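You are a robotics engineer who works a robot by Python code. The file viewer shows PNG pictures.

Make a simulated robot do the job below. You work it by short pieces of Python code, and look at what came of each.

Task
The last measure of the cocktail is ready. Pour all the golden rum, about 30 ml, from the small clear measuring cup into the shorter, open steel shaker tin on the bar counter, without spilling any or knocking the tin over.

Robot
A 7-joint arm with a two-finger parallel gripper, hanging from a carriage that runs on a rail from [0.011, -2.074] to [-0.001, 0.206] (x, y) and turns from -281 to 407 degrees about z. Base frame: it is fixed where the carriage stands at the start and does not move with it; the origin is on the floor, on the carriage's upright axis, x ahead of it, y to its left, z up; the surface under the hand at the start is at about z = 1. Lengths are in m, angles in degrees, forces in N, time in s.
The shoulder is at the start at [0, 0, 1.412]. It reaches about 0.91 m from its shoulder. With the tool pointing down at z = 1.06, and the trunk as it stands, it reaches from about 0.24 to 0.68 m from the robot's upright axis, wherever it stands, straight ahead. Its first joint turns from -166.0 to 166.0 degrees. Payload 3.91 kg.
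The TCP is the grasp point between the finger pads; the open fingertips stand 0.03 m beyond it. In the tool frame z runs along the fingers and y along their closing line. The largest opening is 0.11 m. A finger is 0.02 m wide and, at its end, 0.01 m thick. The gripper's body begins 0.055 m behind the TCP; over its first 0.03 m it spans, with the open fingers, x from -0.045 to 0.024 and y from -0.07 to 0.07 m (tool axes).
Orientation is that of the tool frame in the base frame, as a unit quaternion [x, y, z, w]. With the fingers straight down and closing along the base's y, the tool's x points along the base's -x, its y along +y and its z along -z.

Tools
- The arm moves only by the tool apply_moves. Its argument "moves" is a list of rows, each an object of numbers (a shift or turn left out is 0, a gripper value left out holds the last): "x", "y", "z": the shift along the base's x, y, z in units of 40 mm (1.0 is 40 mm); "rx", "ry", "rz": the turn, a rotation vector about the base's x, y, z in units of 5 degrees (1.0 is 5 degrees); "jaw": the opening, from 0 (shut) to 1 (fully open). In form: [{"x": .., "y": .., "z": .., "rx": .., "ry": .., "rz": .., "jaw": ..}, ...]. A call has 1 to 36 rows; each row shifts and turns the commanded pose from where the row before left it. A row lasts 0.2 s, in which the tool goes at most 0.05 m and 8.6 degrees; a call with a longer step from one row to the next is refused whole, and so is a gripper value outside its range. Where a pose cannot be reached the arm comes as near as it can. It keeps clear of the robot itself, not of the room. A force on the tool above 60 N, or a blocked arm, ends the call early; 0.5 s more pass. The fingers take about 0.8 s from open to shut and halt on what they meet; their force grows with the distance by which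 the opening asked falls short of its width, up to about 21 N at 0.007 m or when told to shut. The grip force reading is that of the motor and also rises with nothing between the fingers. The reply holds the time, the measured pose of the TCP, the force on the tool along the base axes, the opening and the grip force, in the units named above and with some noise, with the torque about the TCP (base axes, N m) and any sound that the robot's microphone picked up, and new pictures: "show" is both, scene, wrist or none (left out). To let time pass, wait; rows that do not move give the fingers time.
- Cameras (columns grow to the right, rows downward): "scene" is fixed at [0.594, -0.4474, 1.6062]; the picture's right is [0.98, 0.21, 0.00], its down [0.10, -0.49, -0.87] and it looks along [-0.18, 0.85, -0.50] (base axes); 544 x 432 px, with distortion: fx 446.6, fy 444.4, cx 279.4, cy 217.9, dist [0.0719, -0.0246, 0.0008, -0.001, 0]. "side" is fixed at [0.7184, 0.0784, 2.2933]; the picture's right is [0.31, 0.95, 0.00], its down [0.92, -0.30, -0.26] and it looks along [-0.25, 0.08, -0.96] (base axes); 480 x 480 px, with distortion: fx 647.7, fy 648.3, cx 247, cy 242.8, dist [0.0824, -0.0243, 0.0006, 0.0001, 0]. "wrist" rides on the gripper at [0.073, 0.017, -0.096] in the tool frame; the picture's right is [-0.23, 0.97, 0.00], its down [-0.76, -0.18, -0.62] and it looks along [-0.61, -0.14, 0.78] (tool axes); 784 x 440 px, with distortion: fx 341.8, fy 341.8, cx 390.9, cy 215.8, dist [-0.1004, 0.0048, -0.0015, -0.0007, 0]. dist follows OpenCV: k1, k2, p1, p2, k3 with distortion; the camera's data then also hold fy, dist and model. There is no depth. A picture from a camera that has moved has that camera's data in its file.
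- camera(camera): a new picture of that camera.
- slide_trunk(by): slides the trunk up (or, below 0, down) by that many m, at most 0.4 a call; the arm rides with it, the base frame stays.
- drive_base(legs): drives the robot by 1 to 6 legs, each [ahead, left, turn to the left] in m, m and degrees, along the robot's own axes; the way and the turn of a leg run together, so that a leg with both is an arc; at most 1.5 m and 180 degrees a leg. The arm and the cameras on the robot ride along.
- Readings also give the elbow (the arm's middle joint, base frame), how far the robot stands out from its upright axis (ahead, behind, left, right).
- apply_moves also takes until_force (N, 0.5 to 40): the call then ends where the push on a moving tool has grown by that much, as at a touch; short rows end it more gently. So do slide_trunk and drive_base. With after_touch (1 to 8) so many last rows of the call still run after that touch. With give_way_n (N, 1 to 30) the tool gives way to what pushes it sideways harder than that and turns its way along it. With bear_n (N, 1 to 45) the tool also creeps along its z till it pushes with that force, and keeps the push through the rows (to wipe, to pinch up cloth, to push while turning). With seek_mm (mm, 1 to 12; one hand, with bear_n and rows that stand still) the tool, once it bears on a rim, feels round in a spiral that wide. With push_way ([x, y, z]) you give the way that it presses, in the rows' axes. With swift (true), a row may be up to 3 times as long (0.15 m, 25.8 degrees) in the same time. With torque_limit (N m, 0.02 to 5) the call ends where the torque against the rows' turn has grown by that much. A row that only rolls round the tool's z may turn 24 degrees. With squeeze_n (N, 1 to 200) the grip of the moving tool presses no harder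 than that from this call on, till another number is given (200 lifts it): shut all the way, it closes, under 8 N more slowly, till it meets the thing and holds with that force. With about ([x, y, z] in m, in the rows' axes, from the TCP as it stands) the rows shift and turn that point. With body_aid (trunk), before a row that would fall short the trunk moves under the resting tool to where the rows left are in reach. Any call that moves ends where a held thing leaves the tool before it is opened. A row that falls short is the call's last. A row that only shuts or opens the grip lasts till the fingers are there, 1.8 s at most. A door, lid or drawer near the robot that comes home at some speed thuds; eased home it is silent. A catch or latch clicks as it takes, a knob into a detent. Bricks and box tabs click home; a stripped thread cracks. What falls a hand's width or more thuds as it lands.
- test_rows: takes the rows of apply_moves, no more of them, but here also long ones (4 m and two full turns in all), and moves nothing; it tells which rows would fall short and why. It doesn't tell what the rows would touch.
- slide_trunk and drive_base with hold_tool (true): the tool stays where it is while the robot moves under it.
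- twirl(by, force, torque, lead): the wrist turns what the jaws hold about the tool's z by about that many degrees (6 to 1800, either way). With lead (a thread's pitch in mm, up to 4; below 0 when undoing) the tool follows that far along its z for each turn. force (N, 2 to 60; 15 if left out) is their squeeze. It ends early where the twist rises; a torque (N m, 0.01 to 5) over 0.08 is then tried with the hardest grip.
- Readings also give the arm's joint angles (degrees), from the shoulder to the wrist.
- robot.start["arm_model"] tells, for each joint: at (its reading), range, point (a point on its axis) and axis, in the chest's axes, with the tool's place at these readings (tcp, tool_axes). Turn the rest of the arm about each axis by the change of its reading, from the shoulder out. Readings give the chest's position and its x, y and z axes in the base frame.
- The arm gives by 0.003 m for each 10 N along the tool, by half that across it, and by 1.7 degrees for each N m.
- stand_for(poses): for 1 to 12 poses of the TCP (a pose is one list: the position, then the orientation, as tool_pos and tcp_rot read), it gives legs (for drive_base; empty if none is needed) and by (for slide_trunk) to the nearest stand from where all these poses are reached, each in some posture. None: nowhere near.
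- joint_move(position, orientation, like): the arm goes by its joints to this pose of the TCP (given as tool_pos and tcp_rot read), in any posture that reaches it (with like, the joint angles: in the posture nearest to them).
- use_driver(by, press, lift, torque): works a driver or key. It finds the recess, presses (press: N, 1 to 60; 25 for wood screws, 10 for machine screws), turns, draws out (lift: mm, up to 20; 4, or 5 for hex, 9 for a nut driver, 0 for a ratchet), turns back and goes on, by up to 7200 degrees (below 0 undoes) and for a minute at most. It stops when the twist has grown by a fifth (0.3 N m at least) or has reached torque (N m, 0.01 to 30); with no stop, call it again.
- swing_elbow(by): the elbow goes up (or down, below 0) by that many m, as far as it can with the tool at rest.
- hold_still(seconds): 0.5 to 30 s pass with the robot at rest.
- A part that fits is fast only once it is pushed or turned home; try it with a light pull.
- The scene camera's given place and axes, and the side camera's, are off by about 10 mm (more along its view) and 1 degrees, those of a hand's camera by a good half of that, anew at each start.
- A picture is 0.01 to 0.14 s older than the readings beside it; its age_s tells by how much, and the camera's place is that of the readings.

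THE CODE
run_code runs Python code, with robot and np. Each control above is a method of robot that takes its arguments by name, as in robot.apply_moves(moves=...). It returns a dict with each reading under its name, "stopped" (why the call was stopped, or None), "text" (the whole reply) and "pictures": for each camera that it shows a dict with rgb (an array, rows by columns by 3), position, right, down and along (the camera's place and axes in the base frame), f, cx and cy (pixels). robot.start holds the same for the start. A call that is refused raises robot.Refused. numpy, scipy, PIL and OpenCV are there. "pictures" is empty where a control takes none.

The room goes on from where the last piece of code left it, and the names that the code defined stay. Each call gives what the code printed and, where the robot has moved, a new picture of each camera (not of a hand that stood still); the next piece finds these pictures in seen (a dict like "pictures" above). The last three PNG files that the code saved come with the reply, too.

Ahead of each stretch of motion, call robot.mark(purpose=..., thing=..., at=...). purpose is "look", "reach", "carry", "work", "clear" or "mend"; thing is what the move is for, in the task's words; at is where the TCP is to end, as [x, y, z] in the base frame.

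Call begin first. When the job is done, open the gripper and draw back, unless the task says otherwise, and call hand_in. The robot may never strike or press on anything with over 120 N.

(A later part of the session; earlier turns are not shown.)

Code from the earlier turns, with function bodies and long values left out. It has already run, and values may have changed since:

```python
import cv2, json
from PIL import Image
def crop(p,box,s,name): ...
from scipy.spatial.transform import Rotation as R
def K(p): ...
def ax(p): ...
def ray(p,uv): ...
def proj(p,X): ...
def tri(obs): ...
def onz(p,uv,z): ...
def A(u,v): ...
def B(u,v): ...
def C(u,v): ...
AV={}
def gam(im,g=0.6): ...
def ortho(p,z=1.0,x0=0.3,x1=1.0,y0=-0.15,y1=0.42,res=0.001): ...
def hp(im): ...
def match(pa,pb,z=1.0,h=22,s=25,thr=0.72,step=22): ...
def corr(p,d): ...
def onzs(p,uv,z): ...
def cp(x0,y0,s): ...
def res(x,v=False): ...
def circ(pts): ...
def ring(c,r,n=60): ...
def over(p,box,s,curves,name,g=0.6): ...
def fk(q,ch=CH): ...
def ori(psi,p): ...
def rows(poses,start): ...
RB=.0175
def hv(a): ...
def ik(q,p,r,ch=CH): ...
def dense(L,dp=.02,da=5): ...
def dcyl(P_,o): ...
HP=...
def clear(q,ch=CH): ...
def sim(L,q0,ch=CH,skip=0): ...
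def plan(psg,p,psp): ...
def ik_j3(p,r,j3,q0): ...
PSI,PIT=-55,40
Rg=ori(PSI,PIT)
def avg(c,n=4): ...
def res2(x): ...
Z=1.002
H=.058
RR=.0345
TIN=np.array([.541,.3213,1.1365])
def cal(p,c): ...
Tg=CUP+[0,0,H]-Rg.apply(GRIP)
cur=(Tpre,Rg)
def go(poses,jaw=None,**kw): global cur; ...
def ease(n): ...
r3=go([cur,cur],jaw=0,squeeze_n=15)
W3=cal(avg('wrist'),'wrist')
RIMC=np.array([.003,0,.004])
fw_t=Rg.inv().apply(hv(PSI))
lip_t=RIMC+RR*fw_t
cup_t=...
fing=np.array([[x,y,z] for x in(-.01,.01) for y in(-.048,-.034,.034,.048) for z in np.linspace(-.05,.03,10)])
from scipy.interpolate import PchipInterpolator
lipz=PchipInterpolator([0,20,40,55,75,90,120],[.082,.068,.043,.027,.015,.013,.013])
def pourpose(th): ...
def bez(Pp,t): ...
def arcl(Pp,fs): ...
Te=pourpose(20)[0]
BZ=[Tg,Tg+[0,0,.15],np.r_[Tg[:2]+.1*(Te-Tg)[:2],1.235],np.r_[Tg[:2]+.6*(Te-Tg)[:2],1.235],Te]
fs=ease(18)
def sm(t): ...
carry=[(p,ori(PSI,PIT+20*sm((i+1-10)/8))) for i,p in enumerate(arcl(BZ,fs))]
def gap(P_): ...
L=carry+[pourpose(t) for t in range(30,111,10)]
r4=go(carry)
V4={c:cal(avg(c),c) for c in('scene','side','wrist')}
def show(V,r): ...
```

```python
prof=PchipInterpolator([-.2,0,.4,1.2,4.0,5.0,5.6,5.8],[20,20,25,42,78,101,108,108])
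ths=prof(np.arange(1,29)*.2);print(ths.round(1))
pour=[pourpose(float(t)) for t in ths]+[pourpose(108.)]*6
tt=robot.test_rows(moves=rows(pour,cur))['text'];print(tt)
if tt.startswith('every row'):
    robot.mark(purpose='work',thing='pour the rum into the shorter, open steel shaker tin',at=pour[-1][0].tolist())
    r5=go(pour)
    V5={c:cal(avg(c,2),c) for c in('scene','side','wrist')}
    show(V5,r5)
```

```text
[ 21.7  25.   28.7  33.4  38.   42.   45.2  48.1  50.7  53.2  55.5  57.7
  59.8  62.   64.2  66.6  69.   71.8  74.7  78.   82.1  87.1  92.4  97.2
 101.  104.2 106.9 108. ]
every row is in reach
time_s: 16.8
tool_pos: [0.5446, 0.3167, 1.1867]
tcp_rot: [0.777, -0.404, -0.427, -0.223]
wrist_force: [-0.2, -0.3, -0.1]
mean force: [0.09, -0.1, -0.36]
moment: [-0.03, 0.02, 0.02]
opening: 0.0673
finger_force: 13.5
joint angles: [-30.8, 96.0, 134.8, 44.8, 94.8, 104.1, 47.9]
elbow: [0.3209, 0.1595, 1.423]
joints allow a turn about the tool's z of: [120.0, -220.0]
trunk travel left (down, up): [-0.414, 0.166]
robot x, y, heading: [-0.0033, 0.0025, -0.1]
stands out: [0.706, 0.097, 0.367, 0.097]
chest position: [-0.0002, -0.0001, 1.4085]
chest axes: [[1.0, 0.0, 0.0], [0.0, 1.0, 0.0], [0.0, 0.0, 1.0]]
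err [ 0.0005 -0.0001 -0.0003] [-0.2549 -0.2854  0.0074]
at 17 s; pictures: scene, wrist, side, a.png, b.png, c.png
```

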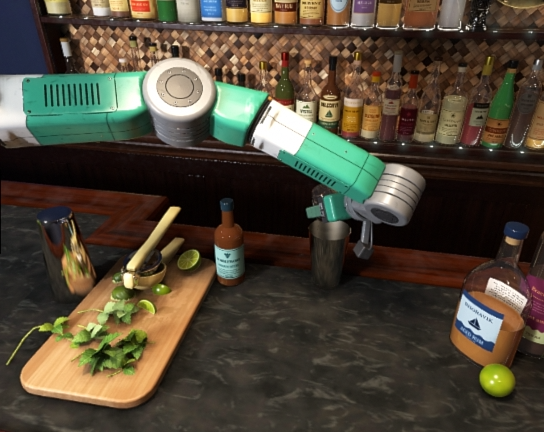

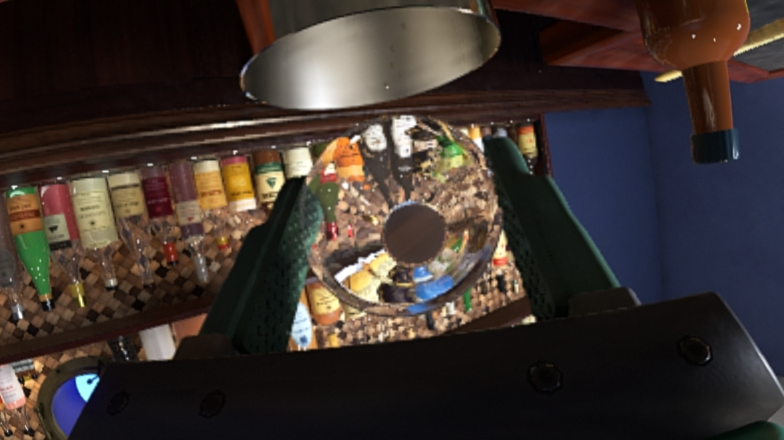

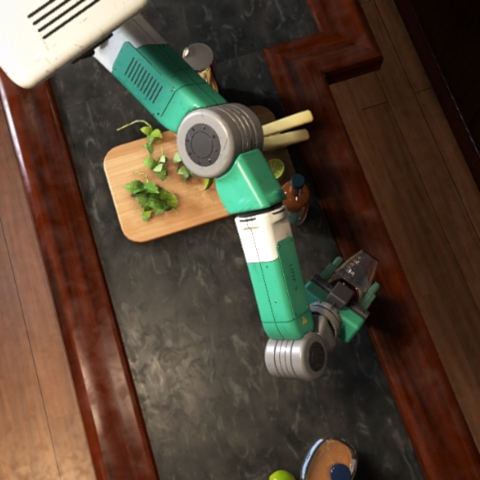

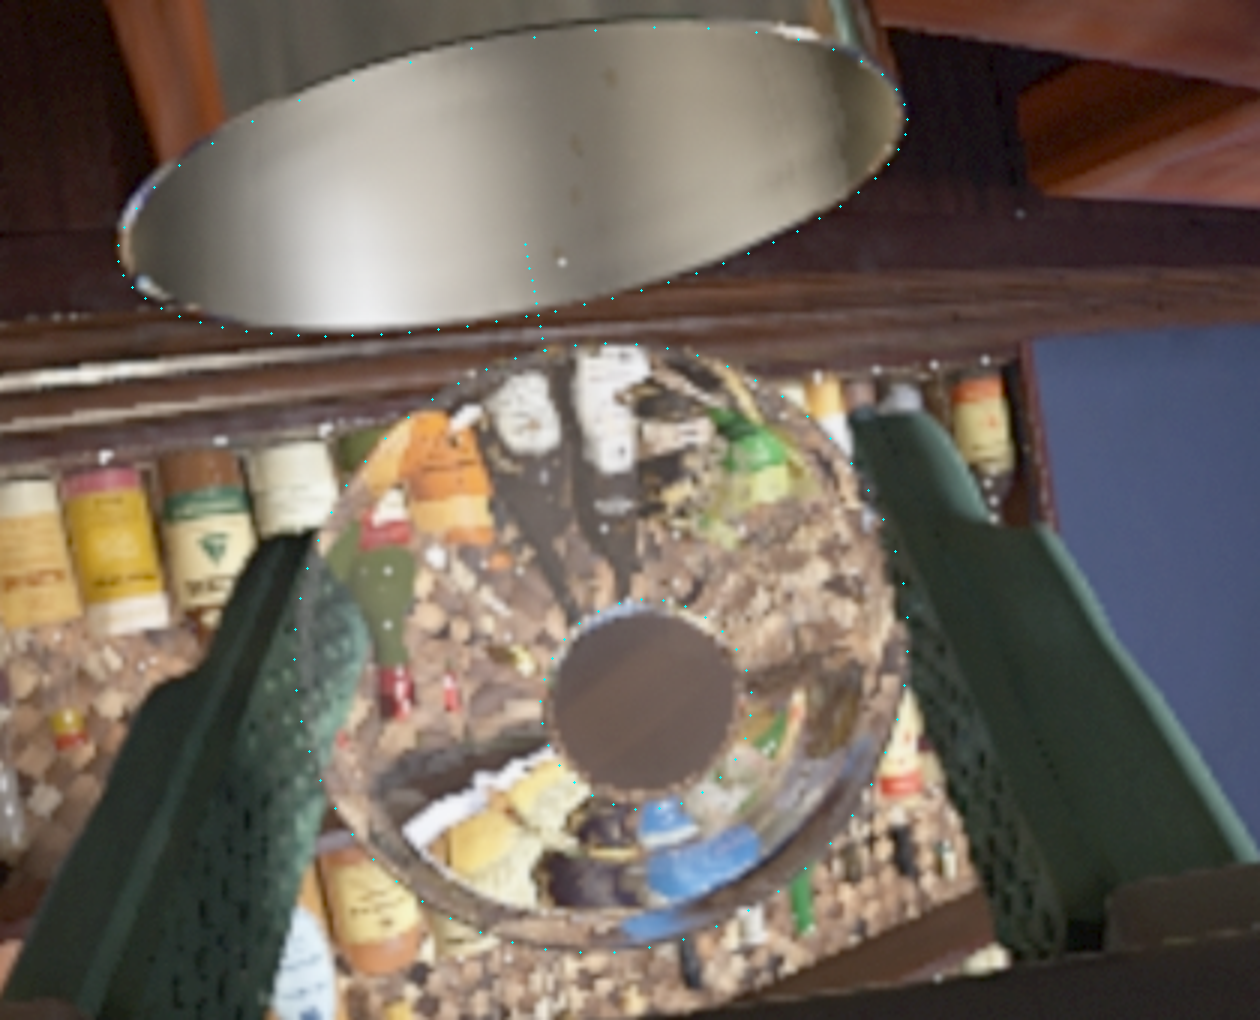

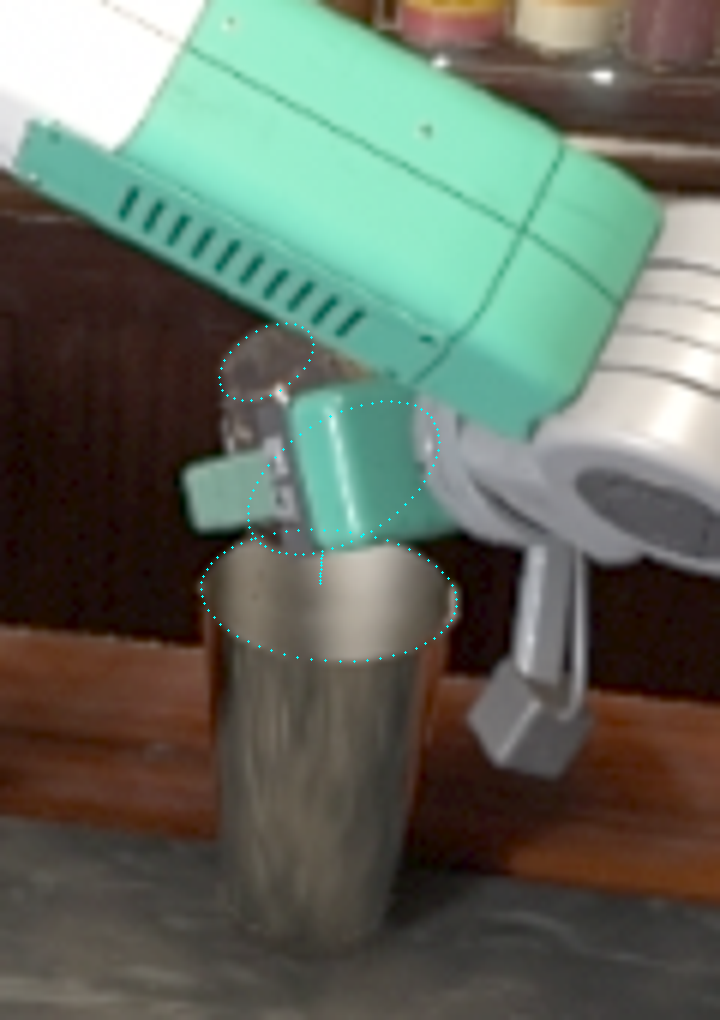

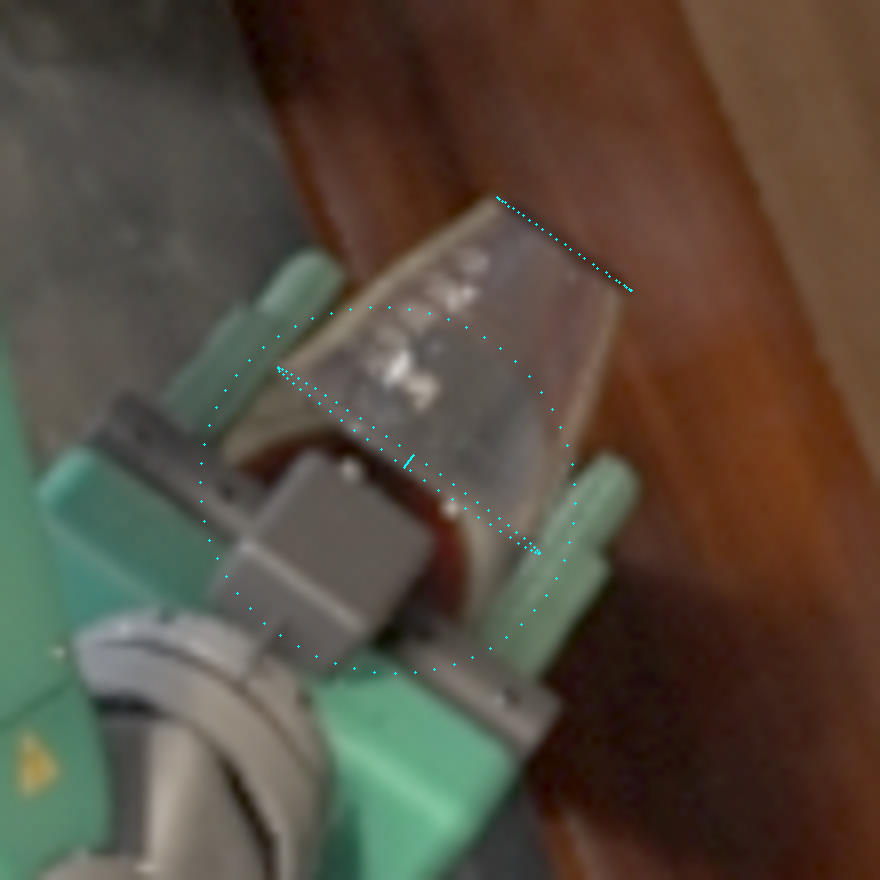

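```python
r5b=robot.hold_still(seconds=1.5);print(r5b['text'])
w=avg('wrist',2);crop(gam(w['rgb']),(230,0,520,200),5,'a.png')
```

```text
time_s: 18.3
tool_pos: [0.5446, 0.3167, 1.1867]
tcp_rot: [0.777, -0.404, -0.427, -0.223]
wrist_force: [0.3, 0.1, 0.2]
mean force: [-0.03, -0.09, -0.33]
moment: [-0.02, 0.01, 0.01]
opening: 0.0673
finger_force: 13.6
joint angles: [-30.8, 96.0, 134.8, 44.8, 94.8, 104.1, 47.9]
elbow: [0.3209, 0.1595, 1.423]
trunk travel left (down, up): [-0.414, 0.166]
robot x, y, heading: [-0.0033, 0.0025, -0.1]
stands out: [0.706, 0.097, 0.367, 0.097]
chest position: [-0.0002, -0.0001, 1.4085]
chest axes: [[1.0, 0.0, 0.0], [0.0, 1.0, 0.0], [0.0, 0.0, 1.0]]
at 18 s; pictures: scene, wrist, side, a.png
```

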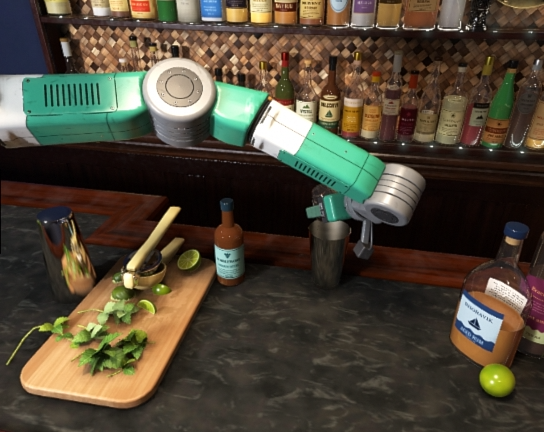

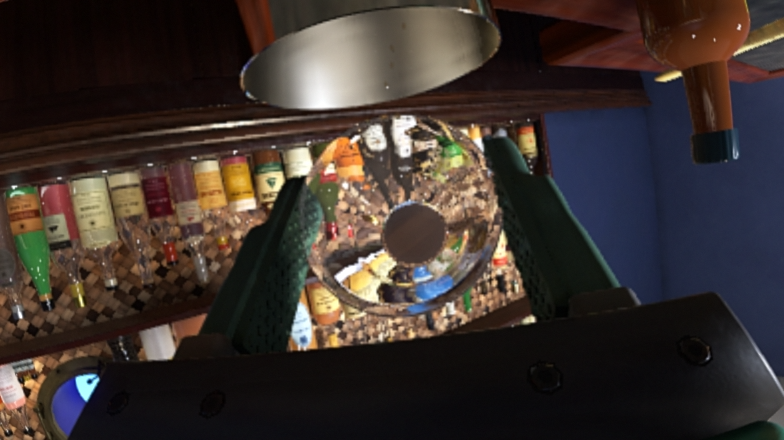

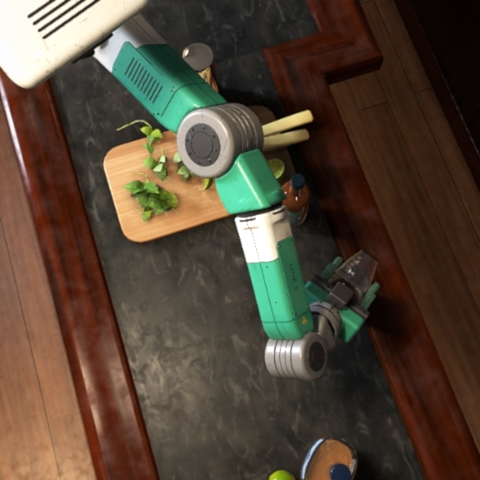

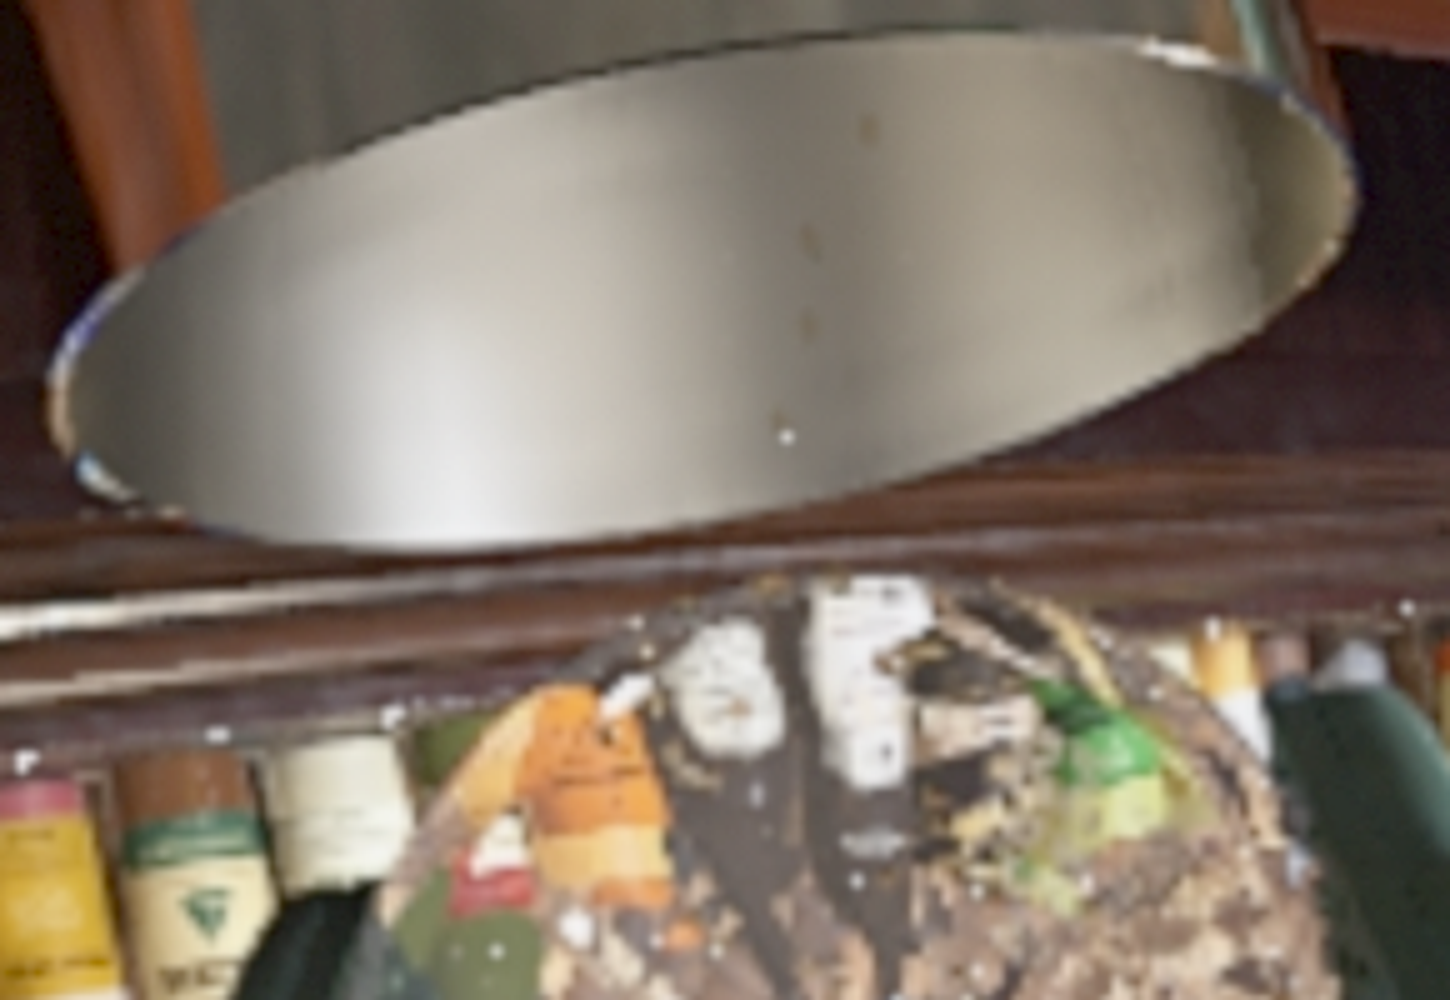

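```python
from scipy.interpolate import CubicSpline
Tup=Tg+[0,0,.06]
thf=PchipInterpolator([-1,0,2,8,13,17,18,30],[108,108,99,56,19,0,0,0])
def lp(th,dz):
    T,_=pourpose(th);return T+[0,0,dz]
kn=[0,2,5,8,11,14,17,20,23]
kp=[lp(108,0),lp(99,.001),lp(float(thf(5)),.008),lp(56,.018),np.array([.535,.322,1.228]),np.array([.558,.235,1.23]),np.array([.587,.13,1.205]),np.array([.606,.063,1.152]),Tup]
sp=CubicSpline(kn,kp,bc_type='clamped')
back=[(sp(i),ori(PSI,PIT+float(thf(i)))) for i in range(1,24)]
for i,b in enumerate(back): print(b[0],round(float(thf(i+1))),gap(b),round(float(np.linalg.norm((b[0]+b[1].apply(lip_t)-TIN)[:2])),3))
rw=rows(back,cur);print(max(np.linalg.norm([x['x'],x['y'],x['z']])*.04 for x in rw),max(np.linalg.norm([x['rx'],x['ry'],x['rz']])*5 for x in rw))
sim(back+[(Tg,Rg)],r5['joint angles'],skip=12)
for j3 in(95,105,115,125):
    print(j3,[round(float(min(clear(ik_j3(*b,j3,[-55,85,j3,80,40,35,70]))[0].values())),3) for b in back[14::2]+[(Tg,Rg)]])
print(robot.test_rows(moves=rw)['text'])
```

```text
[0.543  0.3184 1.1877] 105 [0.029, 0.026, 0.064] 0.007
[0.5407 0.3218 1.1895] 99 [0.028, 0.026, 0.07] 0.007
[0.5383 0.3252 1.1915] 93 [0.027, 0.027, 0.077] 0.007
[0.5358 0.3288 1.194 ] 86 [0.026, 0.028, 0.085] 0.007
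[0.5328 0.333  1.1975] 79 [0.025, 0.03, 0.096] 0.007
[0.5291 0.338  1.2022] 71 [0.027, 0.034, 0.107] 0.008
[0.5259 0.3426 1.2078] 64 [0.029, 0.04, 0.119] 0.009
[0.5244 0.3449 1.2136] 56 [0.031, 0.046, 0.129] 0.007
[0.5258 0.3435 1.2191] 48 [0.03, 0.053, 0.137] 0.001
[0.5295 0.3365 1.224 ] 40 [0.029, 0.056, 0.138] 0.011
[0.535 0.322 1.228] 33 [0.037, 0.06, 0.136] 0.029
[0.5416 0.299  1.2307] 25 [0.038, 0.063, 0.133] 0.056
[0.5493 0.2692 1.2316] 19 [0.034, 0.065, 0.128] 0.088
[0.558 0.235 1.23 ] 13 [0.044, 0.079, 0.12] 0.124
[0.5677 0.1988 1.2254] 7 [0.071, 0.104, 0.105] 0.162
[0.5776 0.1631 1.2172] 2 [0.107, 0.122, 0.096] 0.2
[0.587 0.13  1.205] 0 [0.138, 0.135, 0.101] 0.234
[0.595  0.1017 1.1887] 0 [0.162, 0.148, 0.11] 0.263
[0.6014 0.0791 1.1703] 0 [0.18, 0.161, 0.114] 0.287
[0.606 0.063 1.152] 0 [0.194, 0.171, 0.119] 0.304
[0.6087 0.0536 1.1362] 0 [0.203, 0.178, 0.123] 0.313
[0.6098 0.0494 1.1251] 0 [0.208, 0.181, 0.125] 0.318
[0.6101 0.0484 1.1209] 0 [0.209, 0.182, 0.124] 0.319
0.038021118341710125 7.922114237539695
   [-72.  93.  95.  74.  60.  69.  59.] err 0.000 dq 2 (np.float64(0.125), 'bitcap') [0.14 0.33 1.43]
   [-73.  90.  93.  78.  58.  65.  58.] err 0.000 dq 2 (np.float64(0.119), 'tin') [0.14 0.33 1.41]
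   [-73.  87.  92.  81.  58.  60.  57.] err 0.000 dq 2 (np.float64(0.105), 'tin') [0.14 0.33 1.39]
   [-72.  84.  92.  84.  58.  55.  56.] err 0.000 dq 2 (np.float64(0.096), 'tin') [0.15 0.32 1.37]
   [-70.  82.  93.  86.  59.  51.  54.] err 0.000 dq 2 (np.float64(0.091), 'bitcap') [0.16 0.32 1.36]
   [-67.  82.  95.  86.  61.  47.  52.] err 0.000 dq 2 (np.float64(0.081), 'bitcap') [0.17 0.31 1.36]
   [-65.  80.  96.  86.  63.  44.  50.] err 0.000 dq 1 (np.float64(0.071), 'bitcap') [0.18 0.3  1.35]
   [-63.  79.  98.  86.  64.  42.  50.] err 0.000 dq 1 (np.float64(0.062), 'bitcap') [0.19 0.29 1.34]
   [-62.  78.  99.  85.  65.  41.  50.] err 0.000 dq 1 (np.float64(0.052), 'bitcap') [0.2  0.29 1.33]
   [-62.  77.  99.  84.  65.  40.  50.] err 0.000 dq 1 (np.float64(0.046), 'bitcap') [0.2  0.29 1.33]
   [-61.  77.  99.  84.  65.  40.  51.] err 0.000 dq 0 (np.float64(0.043), 'bitcap') [0.2  0.28 1.32]
   [-60.  70. 101.  78.  66.  39.  57.] err 0.000 dq 2 (np.float64(0.009), 'bitcap') [0.2  0.27 1.29]
95 [0.105, 0.095, 0.068, 0.044, 0.034, 0.003]
105 [0.105, 0.101, 0.09, 0.068, 0.057, 0.015]
115 [0.105, 0.101, 0.106, 0.089, 0.079, 0.035]
125 [0.105, 0.101, 0.106, 0.1, 0.094, 0.056]
every row is in reach
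at 18 s; pictures: scene, wrist, side
```

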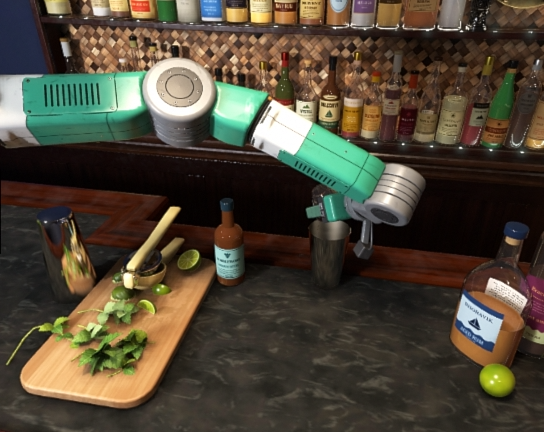

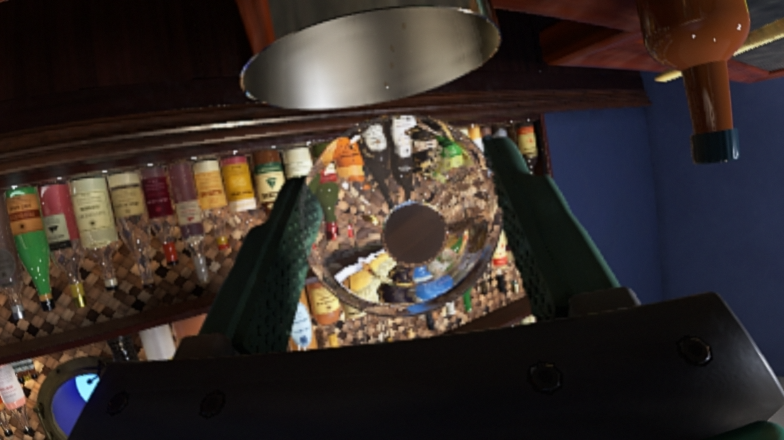

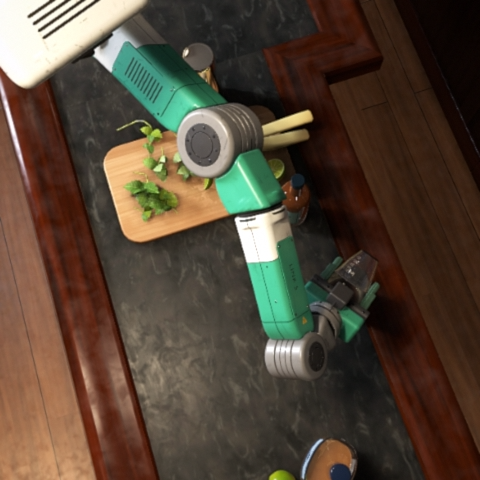

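```python
Tup=Tg+[0,0,.08]
kp[-3:]=[np.array([.587,.13,1.21]),np.array([.606,.063,1.167]),Tup]
sp=CubicSpline(kn,kp,bc_type='clamped')
back=[(sp(i),ori(PSI,PIT+float(thf(i)))) for i in range(1,24)]
cl=[min(clear(ik_j3(Tup,Rg,j3,[-55,75,j3,80,60,45,60]))[0].values()) for j3 in(75,85,95,105)];print(cl)
robot.mark(purpose='carry',thing='empty measuring cup back to its place on the bar counter',at=Tg.tolist())
r6=go(back)
print(clear(r6['joint angles'],np.array(r6['chest position'])))
sim([(Tg,Rg)],r6['joint angles'],np.array(r6['chest position']))
```

```text
[np.float64(0.02057691592392795), np.float64(0.029359554844169272), np.float64(0.048628791477060104), np.float64(0.07350492079558371)]
time_s: 23.3
tool_pos: [0.6094, 0.0479, 1.1411]
tcp_rot: [0.804, -0.419, 0.373, 0.196]
wrist_force: [0.3, 0.4, 0.2]
moment: [-0.03, 0.02, -0.02]
opening: 0.0673
finger_force: 13.8
joint angles: [-61.7, 77.8, 97.2, 85.3, 66.7, 41.8, 47.9]
elbow: [0.1969, 0.2894, 1.3286]
joints allow a turn about the tool's z of: [130.0, -290.0]
trunk travel left (down, up): [-0.414, 0.166]
robot x, y, heading: [-0.0033, 0.0025, -0.1]
stands out: [0.662, 0.096, 0.359, 0.096]
chest position: [-0.0002, -0.0001, 1.4085]
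chest axes: [[1.0, 0.0, -0.0001], [0.0, 1.0, 0.0], [0.0001, 0.0, 1.0]]
err [-0.0007 -0.0005  0.0002] [ 0.0348  0.2057 -0.1213]
({'tin': np.float64(0.10849622340548479), 'bitcap': np.float64(0.05423547782399833), 'bit': np.float64(0.10407281647557326), 'big': np.float64(0.11170398386021443), 'rum': np.float64(0.11467121391697749), 'rumcap': np.float64(0.1546712139169775), 'sq': np.float64(0.13416698906825333)}, array([0.1969, 0.2874, 1.3288]))
   [-60.  70.  99.  78.  68.  40.  56.] err 0.000 dq 2 (np.float64(0.006), 'bitcap') [0.2  0.27 1.28]
at 23 s; pictures: scene, wrist, side
```

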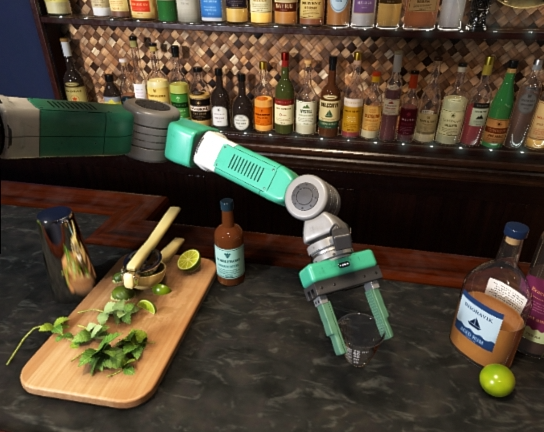

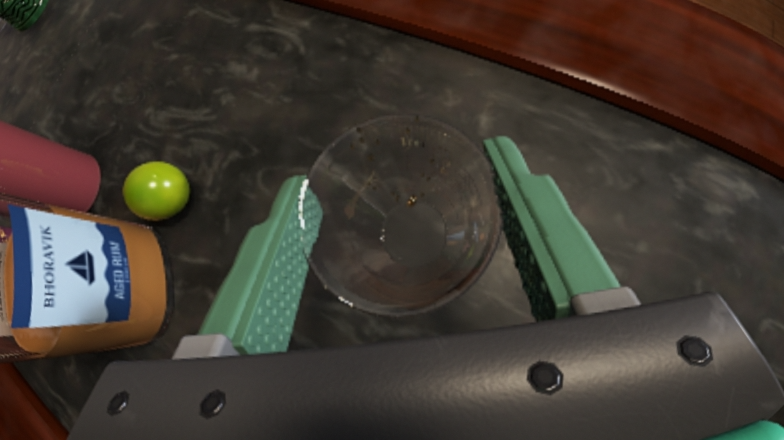

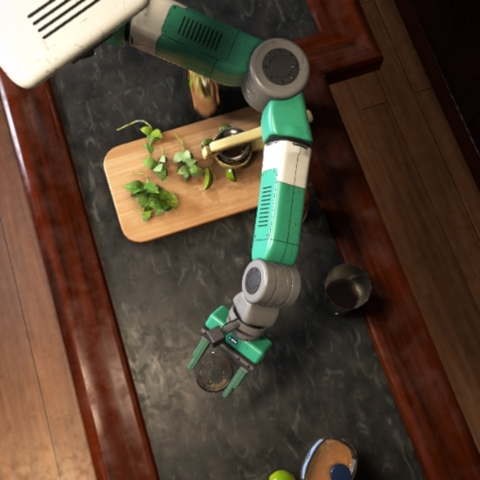

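```python
V6={c:cal(avg(c),c) for c in('scene','side','wrist')}
def pair(a,b,box,s,name,g=.5):
    x0,y0,x1,y1=box;im=np.hstack([gam(a['rgb'],g)[y0:y1,x0:x1],gam(b['rgb'],g)[y0:y1,x0:x1]])
    Image.fromarray(im).resize((im.shape[1]*s,im.shape[0]*s),Image.BICUBIC).save(name)
pair(AV['side'],V6['side'],(300,235,400,335),7,'a.png')
pair(AV['wrist'],V6['wrist'],(290,105,510,325),4,'b.png')
ch=np.array(r6['chest position'])
for ps in(-45,-35,-30): sim([(Tg,ori(ps,40))],r6['joint angles'],ch)
q=ik_j3(Tup,Rg,122,[-55,95,122,85,20,30,80]);print(fk(q)[2][3]);sim([(Tg,Rg)],q)
```

```text
[-61.  74. 106.  85.  76.  27.  37.] err 0.000 dq 3 (np.float64(0.016), 'bitcap') [0.19 0.28 1.3 ]
   [-58.  85. 118.  91.  97.  12.  -1.] err 0.000 dq 19 (np.float64(0.04), 'bitcap') [0.21 0.28 1.36]
   [-61.  80. 114.  93. 119.  18. -20.] err 0.000 dq 22 (np.float64(0.037), 'bitcap') [0.2  0.29 1.33]
[0.2325 0.2705 1.4418]
   [-53.  88. 124.  78.  19.  25.  84.] err 0.000 dq 2 (np.float64(0.053), 'bitcap') [0.24 0.26 1.38]
at 23 s; pictures: a.png, b.png
```

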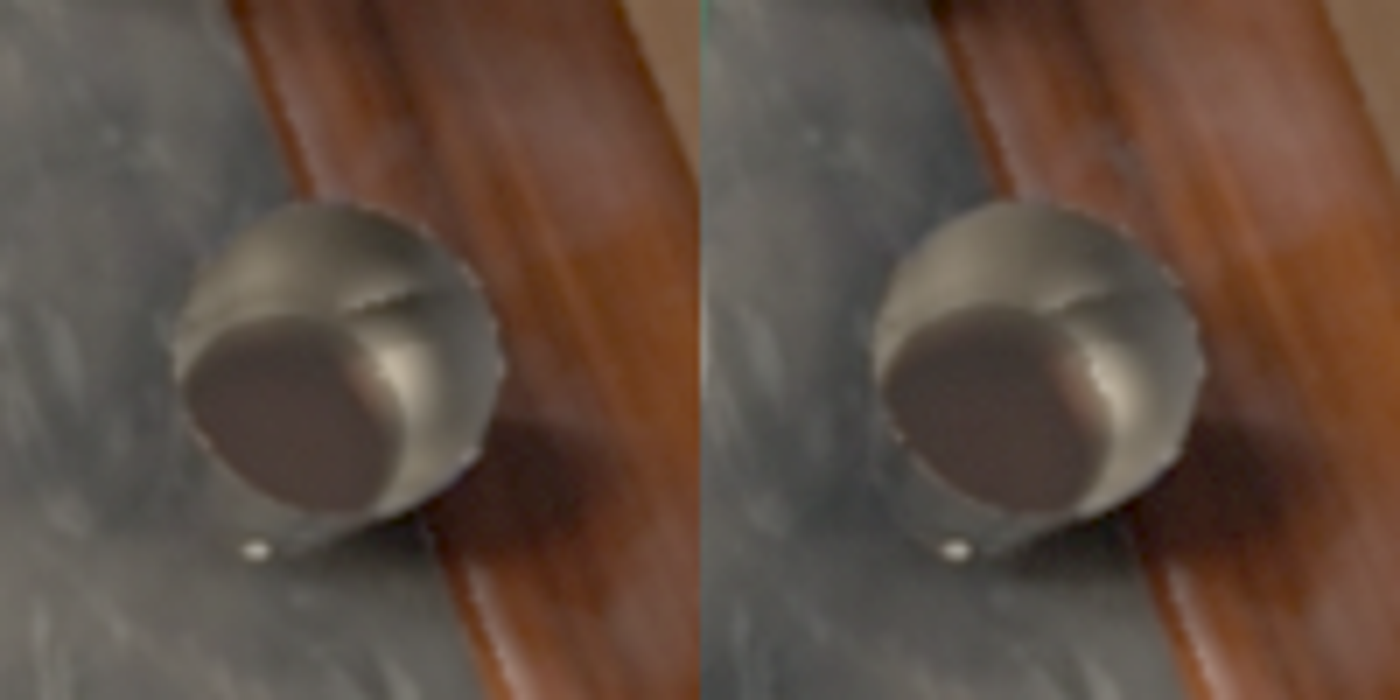

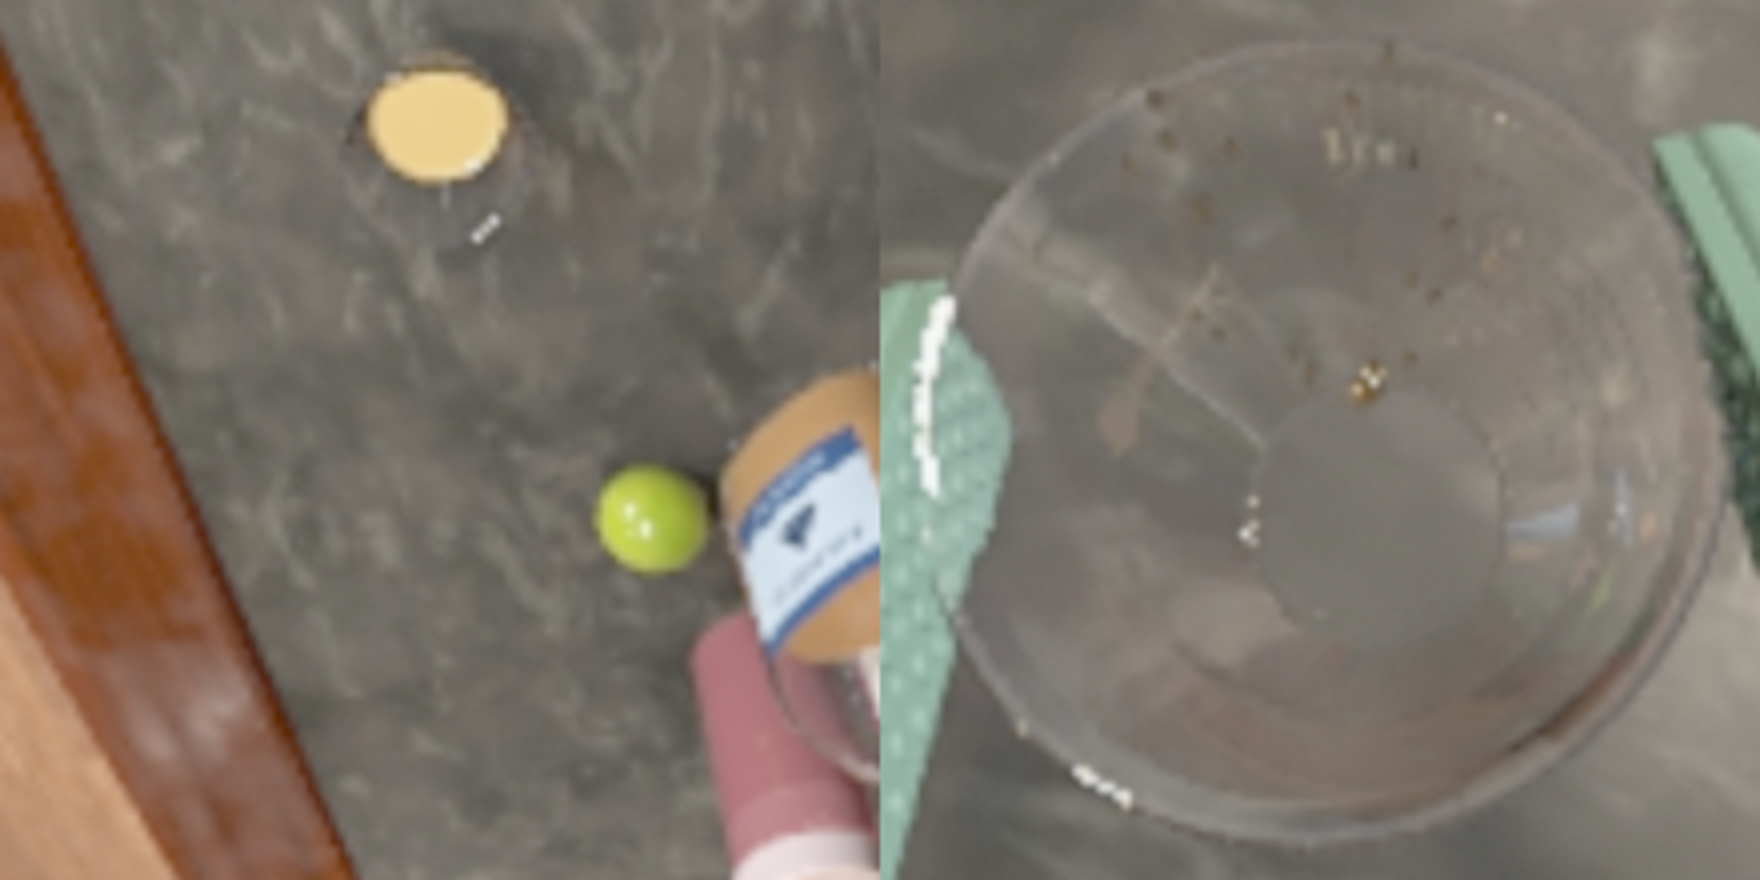

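```python
r7=robot.swing_elbow(by=0.09);print(r7['text'])
ch=np.array(r7['chest position'])
qn=sim([(Tg,Rg)],r7['joint angles'],ch)
if min(clear(qn,ch)[0].values())>.025 and np.linalg.norm(np.array(r7['tool_pos'])-Tup)<.003:
    Tn=Tg+[0,0,.005]
    r8=go([(Tup+(Tn-Tup)*f,Rg) for f in ease(6)])
    d=r8['tool_pos'][2]-r3['tool_pos'][2]+.0008
    r9=go([(Tn-[0,0,d*f],Rg) for f in(.45,.8,1)],until_force=3)
```

```text
time_s: 24.3
tool_pos: [0.6093, 0.0481, 1.1413]
tcp_rot: [0.804, -0.42, 0.374, 0.196]
wrist_force: [-0.1, -0.3, -1.0]
moment: [0.03, -0.02, -0.01]
opening: 0.0673
finger_force: 13.6
joint angles: [-57.6, 91.9, 114.0, 85.1, 36.7, 29.4, 64.7]
elbow: [0.2186, 0.2823, 1.4096]
trunk travel left (down, up): [-0.414, 0.166]
robot x, y, heading: [-0.0033, 0.0025, -0.1]
stands out: [0.662, 0.098, 0.358, 0.098]
chest position: [-0.0004, -0.0001, 1.4122]
chest axes: [[1.0, 0.0, -0.0001], [0.0, 1.0, 0.0], [0.0001, 0.0, 1.0]]
   [-56.  82. 115.  78.  39.  29.  71.] err 0.000 dq 3 (np.float64(0.037), 'bitcap') [0.22 0.27 1.35]
time_s: 25.9
tool_pos: [0.6105, 0.048, 1.0646]
tcp_rot: [0.804, -0.419, 0.373, 0.196]
wrist_force: [0.5, -0.4, 0.8]
moment: [0.0, -0.02, -0.02]
opening: 0.0673
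finger_force: 13.6
joint angles: [-55.0, 85.2, 118.0, 78.6, 32.4, 27.6, 74.4]
elbow: [0.2299, 0.271, 1.36]
joints allow a turn about the tool's z of: [120.0, -290.0]
trunk travel left (down, up): [-0.414, 0.166]
robot x, y, heading: [-0.0033, 0.0025, -0.1]
stands out: [0.663, 0.099, 0.344, 0.099]
chest position: [-0.0007, 0.0009, 1.409]
chest axes: [[1.0, 0.0, 0.0], [0.0, 1.0, -0.0001], [0.0, 0.0001, 1.0]]
err [ 0.0004 -0.0004 -0.0013] [ 0.0348  0.2057 -0.1213]
time_s: 26.9
tool_pos: [0.6104, 0.0482, 1.062]
tcp_rot: [0.804, -0.419, 0.374, 0.195]
wrist_force: [-0.4, -0.3, 0.8]
moment: [0.03, -0.04, -0.02]
opening: 0.0673
finger_force: 13.0
joint angles: [-54.7, 84.5, 118.1, 78.0, 32.6, 27.6, 74.7]
elbow: [0.2318, 0.2706, 1.3563]
joints allow a turn about the tool's z of: [110.0, -290.0]
trunk travel left (down, up): [-0.414, 0.166]
robot x, y, heading: [-0.0033, 0.0025, -0.1]
stands out: [0.663, 0.099, 0.343, 0.099]
chest position: [-0.0007, 0.0009, 1.4091]
chest axes: [[1.0, 0.0, 0.0001], [0.0, 1.0, 0.0], [-0.0001, 0.0, 1.0]]
err [ 0.0003 -0.0002  0.0015] [ 0.079   0.0656 -0.056 ]
at 27 s; pictures: scene, wrist, side
```

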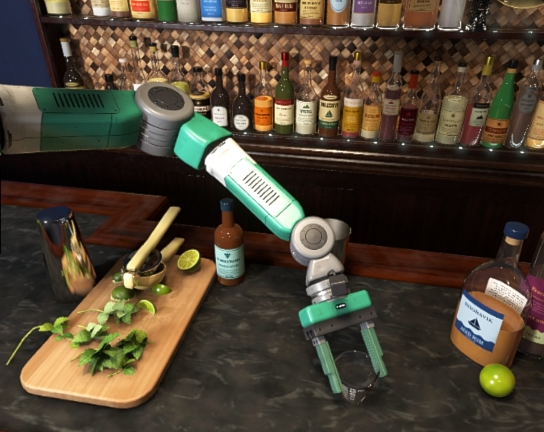

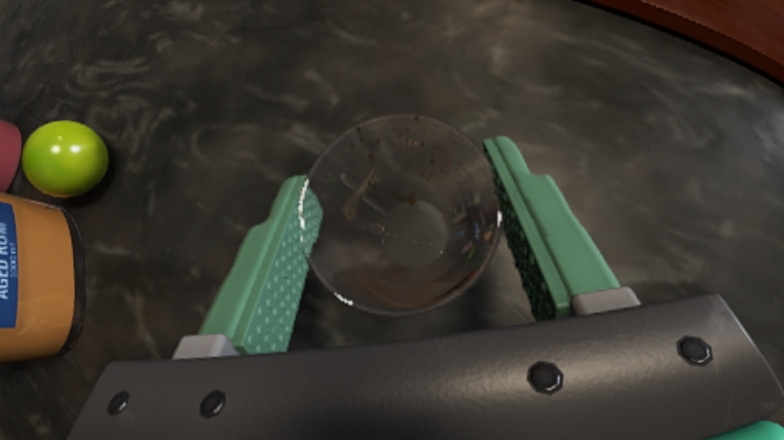

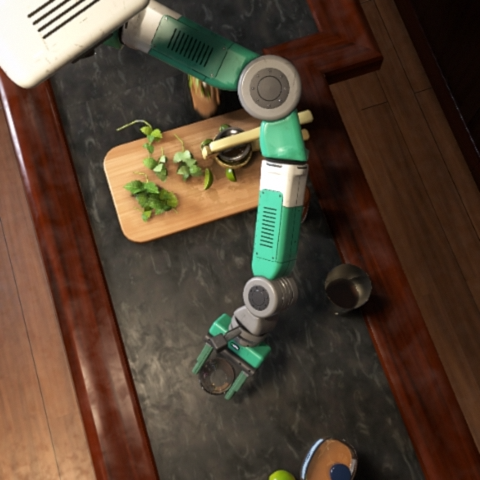

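```python
w9=avg('wrist');wa=dict(W3);wb=dict(W3);wb['rgb']=w9['rgb']
m=match(wa,wb,Z,h=10,s=6,thr=.85,step=8)
a=onzs(wa,m[:,0],Z)[:,:2];b=onzs(wa,m[:,1],Z)[:,:2]
k=(m[:,0,1]<110)
Mx,inl=cv2.estimateAffinePartial2D(a[k]*1000,b[k]*1000,ransacReprojThreshold=.5)
sc_=np.hypot(Mx[0,0],Mx[0,1]);print(k.sum(),inl.sum(),sc_,'height change mm',(1/sc_-1)*(W3['position'][2]-Z)*1000)
print(r9['stopped'])
```

```text
550 338 1.0026589214480626 height change mm -0.4415588462401067
None
at 27 s; pictures: none, as the robot has not moved
```

```python
Tc=cur[0];Tend=Tc-Rg.apply([0,0,.04])+[0,0,.12]
robot.mark(purpose='clear',thing='small clear measuring cup',at=Tend.tolist())
r10=go([cur]+[(Tc+(Tend-Tc)*f,Rg) for f in ease(8)],jaw=1)
V7={c:cal(avg(c),c) for c in('scene','side','wrist')}
pair(AV['scene'],V7['scene'],(200,190,420,420),4,'a.png')
pair(AV['side'],V7['side'],(280,200,440,400),5,'b.png')
```

```text
time_s: 29.5
tool_pos: [0.5921, 0.0733, 1.207]
tcp_rot: [0.804, -0.419, 0.374, 0.195]
wrist_force: [0.4, -0.3, 0.3]
moment: [0.0, 0.0, 0.0]
opening: 0.1097
finger_force: 0.1
joint angles: [-62.3, 101.1, 113.2, 90.6, 28.7, 31.7, 66.5]
elbow: [0.1945, 0.2951, 1.4647]
joints allow a turn about the tool's z of: [130.0, -110.0]
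trunk travel left (down, up): [-0.414, 0.166]
robot x, y, heading: [-0.0033, 0.0025, -0.1]
stands out: [0.662, 0.096, 0.373, 0.096]
chest position: [-0.0001, 0.0002, 1.4115]
chest axes: [[1.0, 0.0, 0.0], [0.0, 1.0, 0.0], [0.0, 0.0, 1.0]]
err [-0.0004 -0.0002  0.0008] [ 0.079   0.0656 -0.056 ]
at 30 s; pictures: scene, wrist, side, a.png, b.png
```

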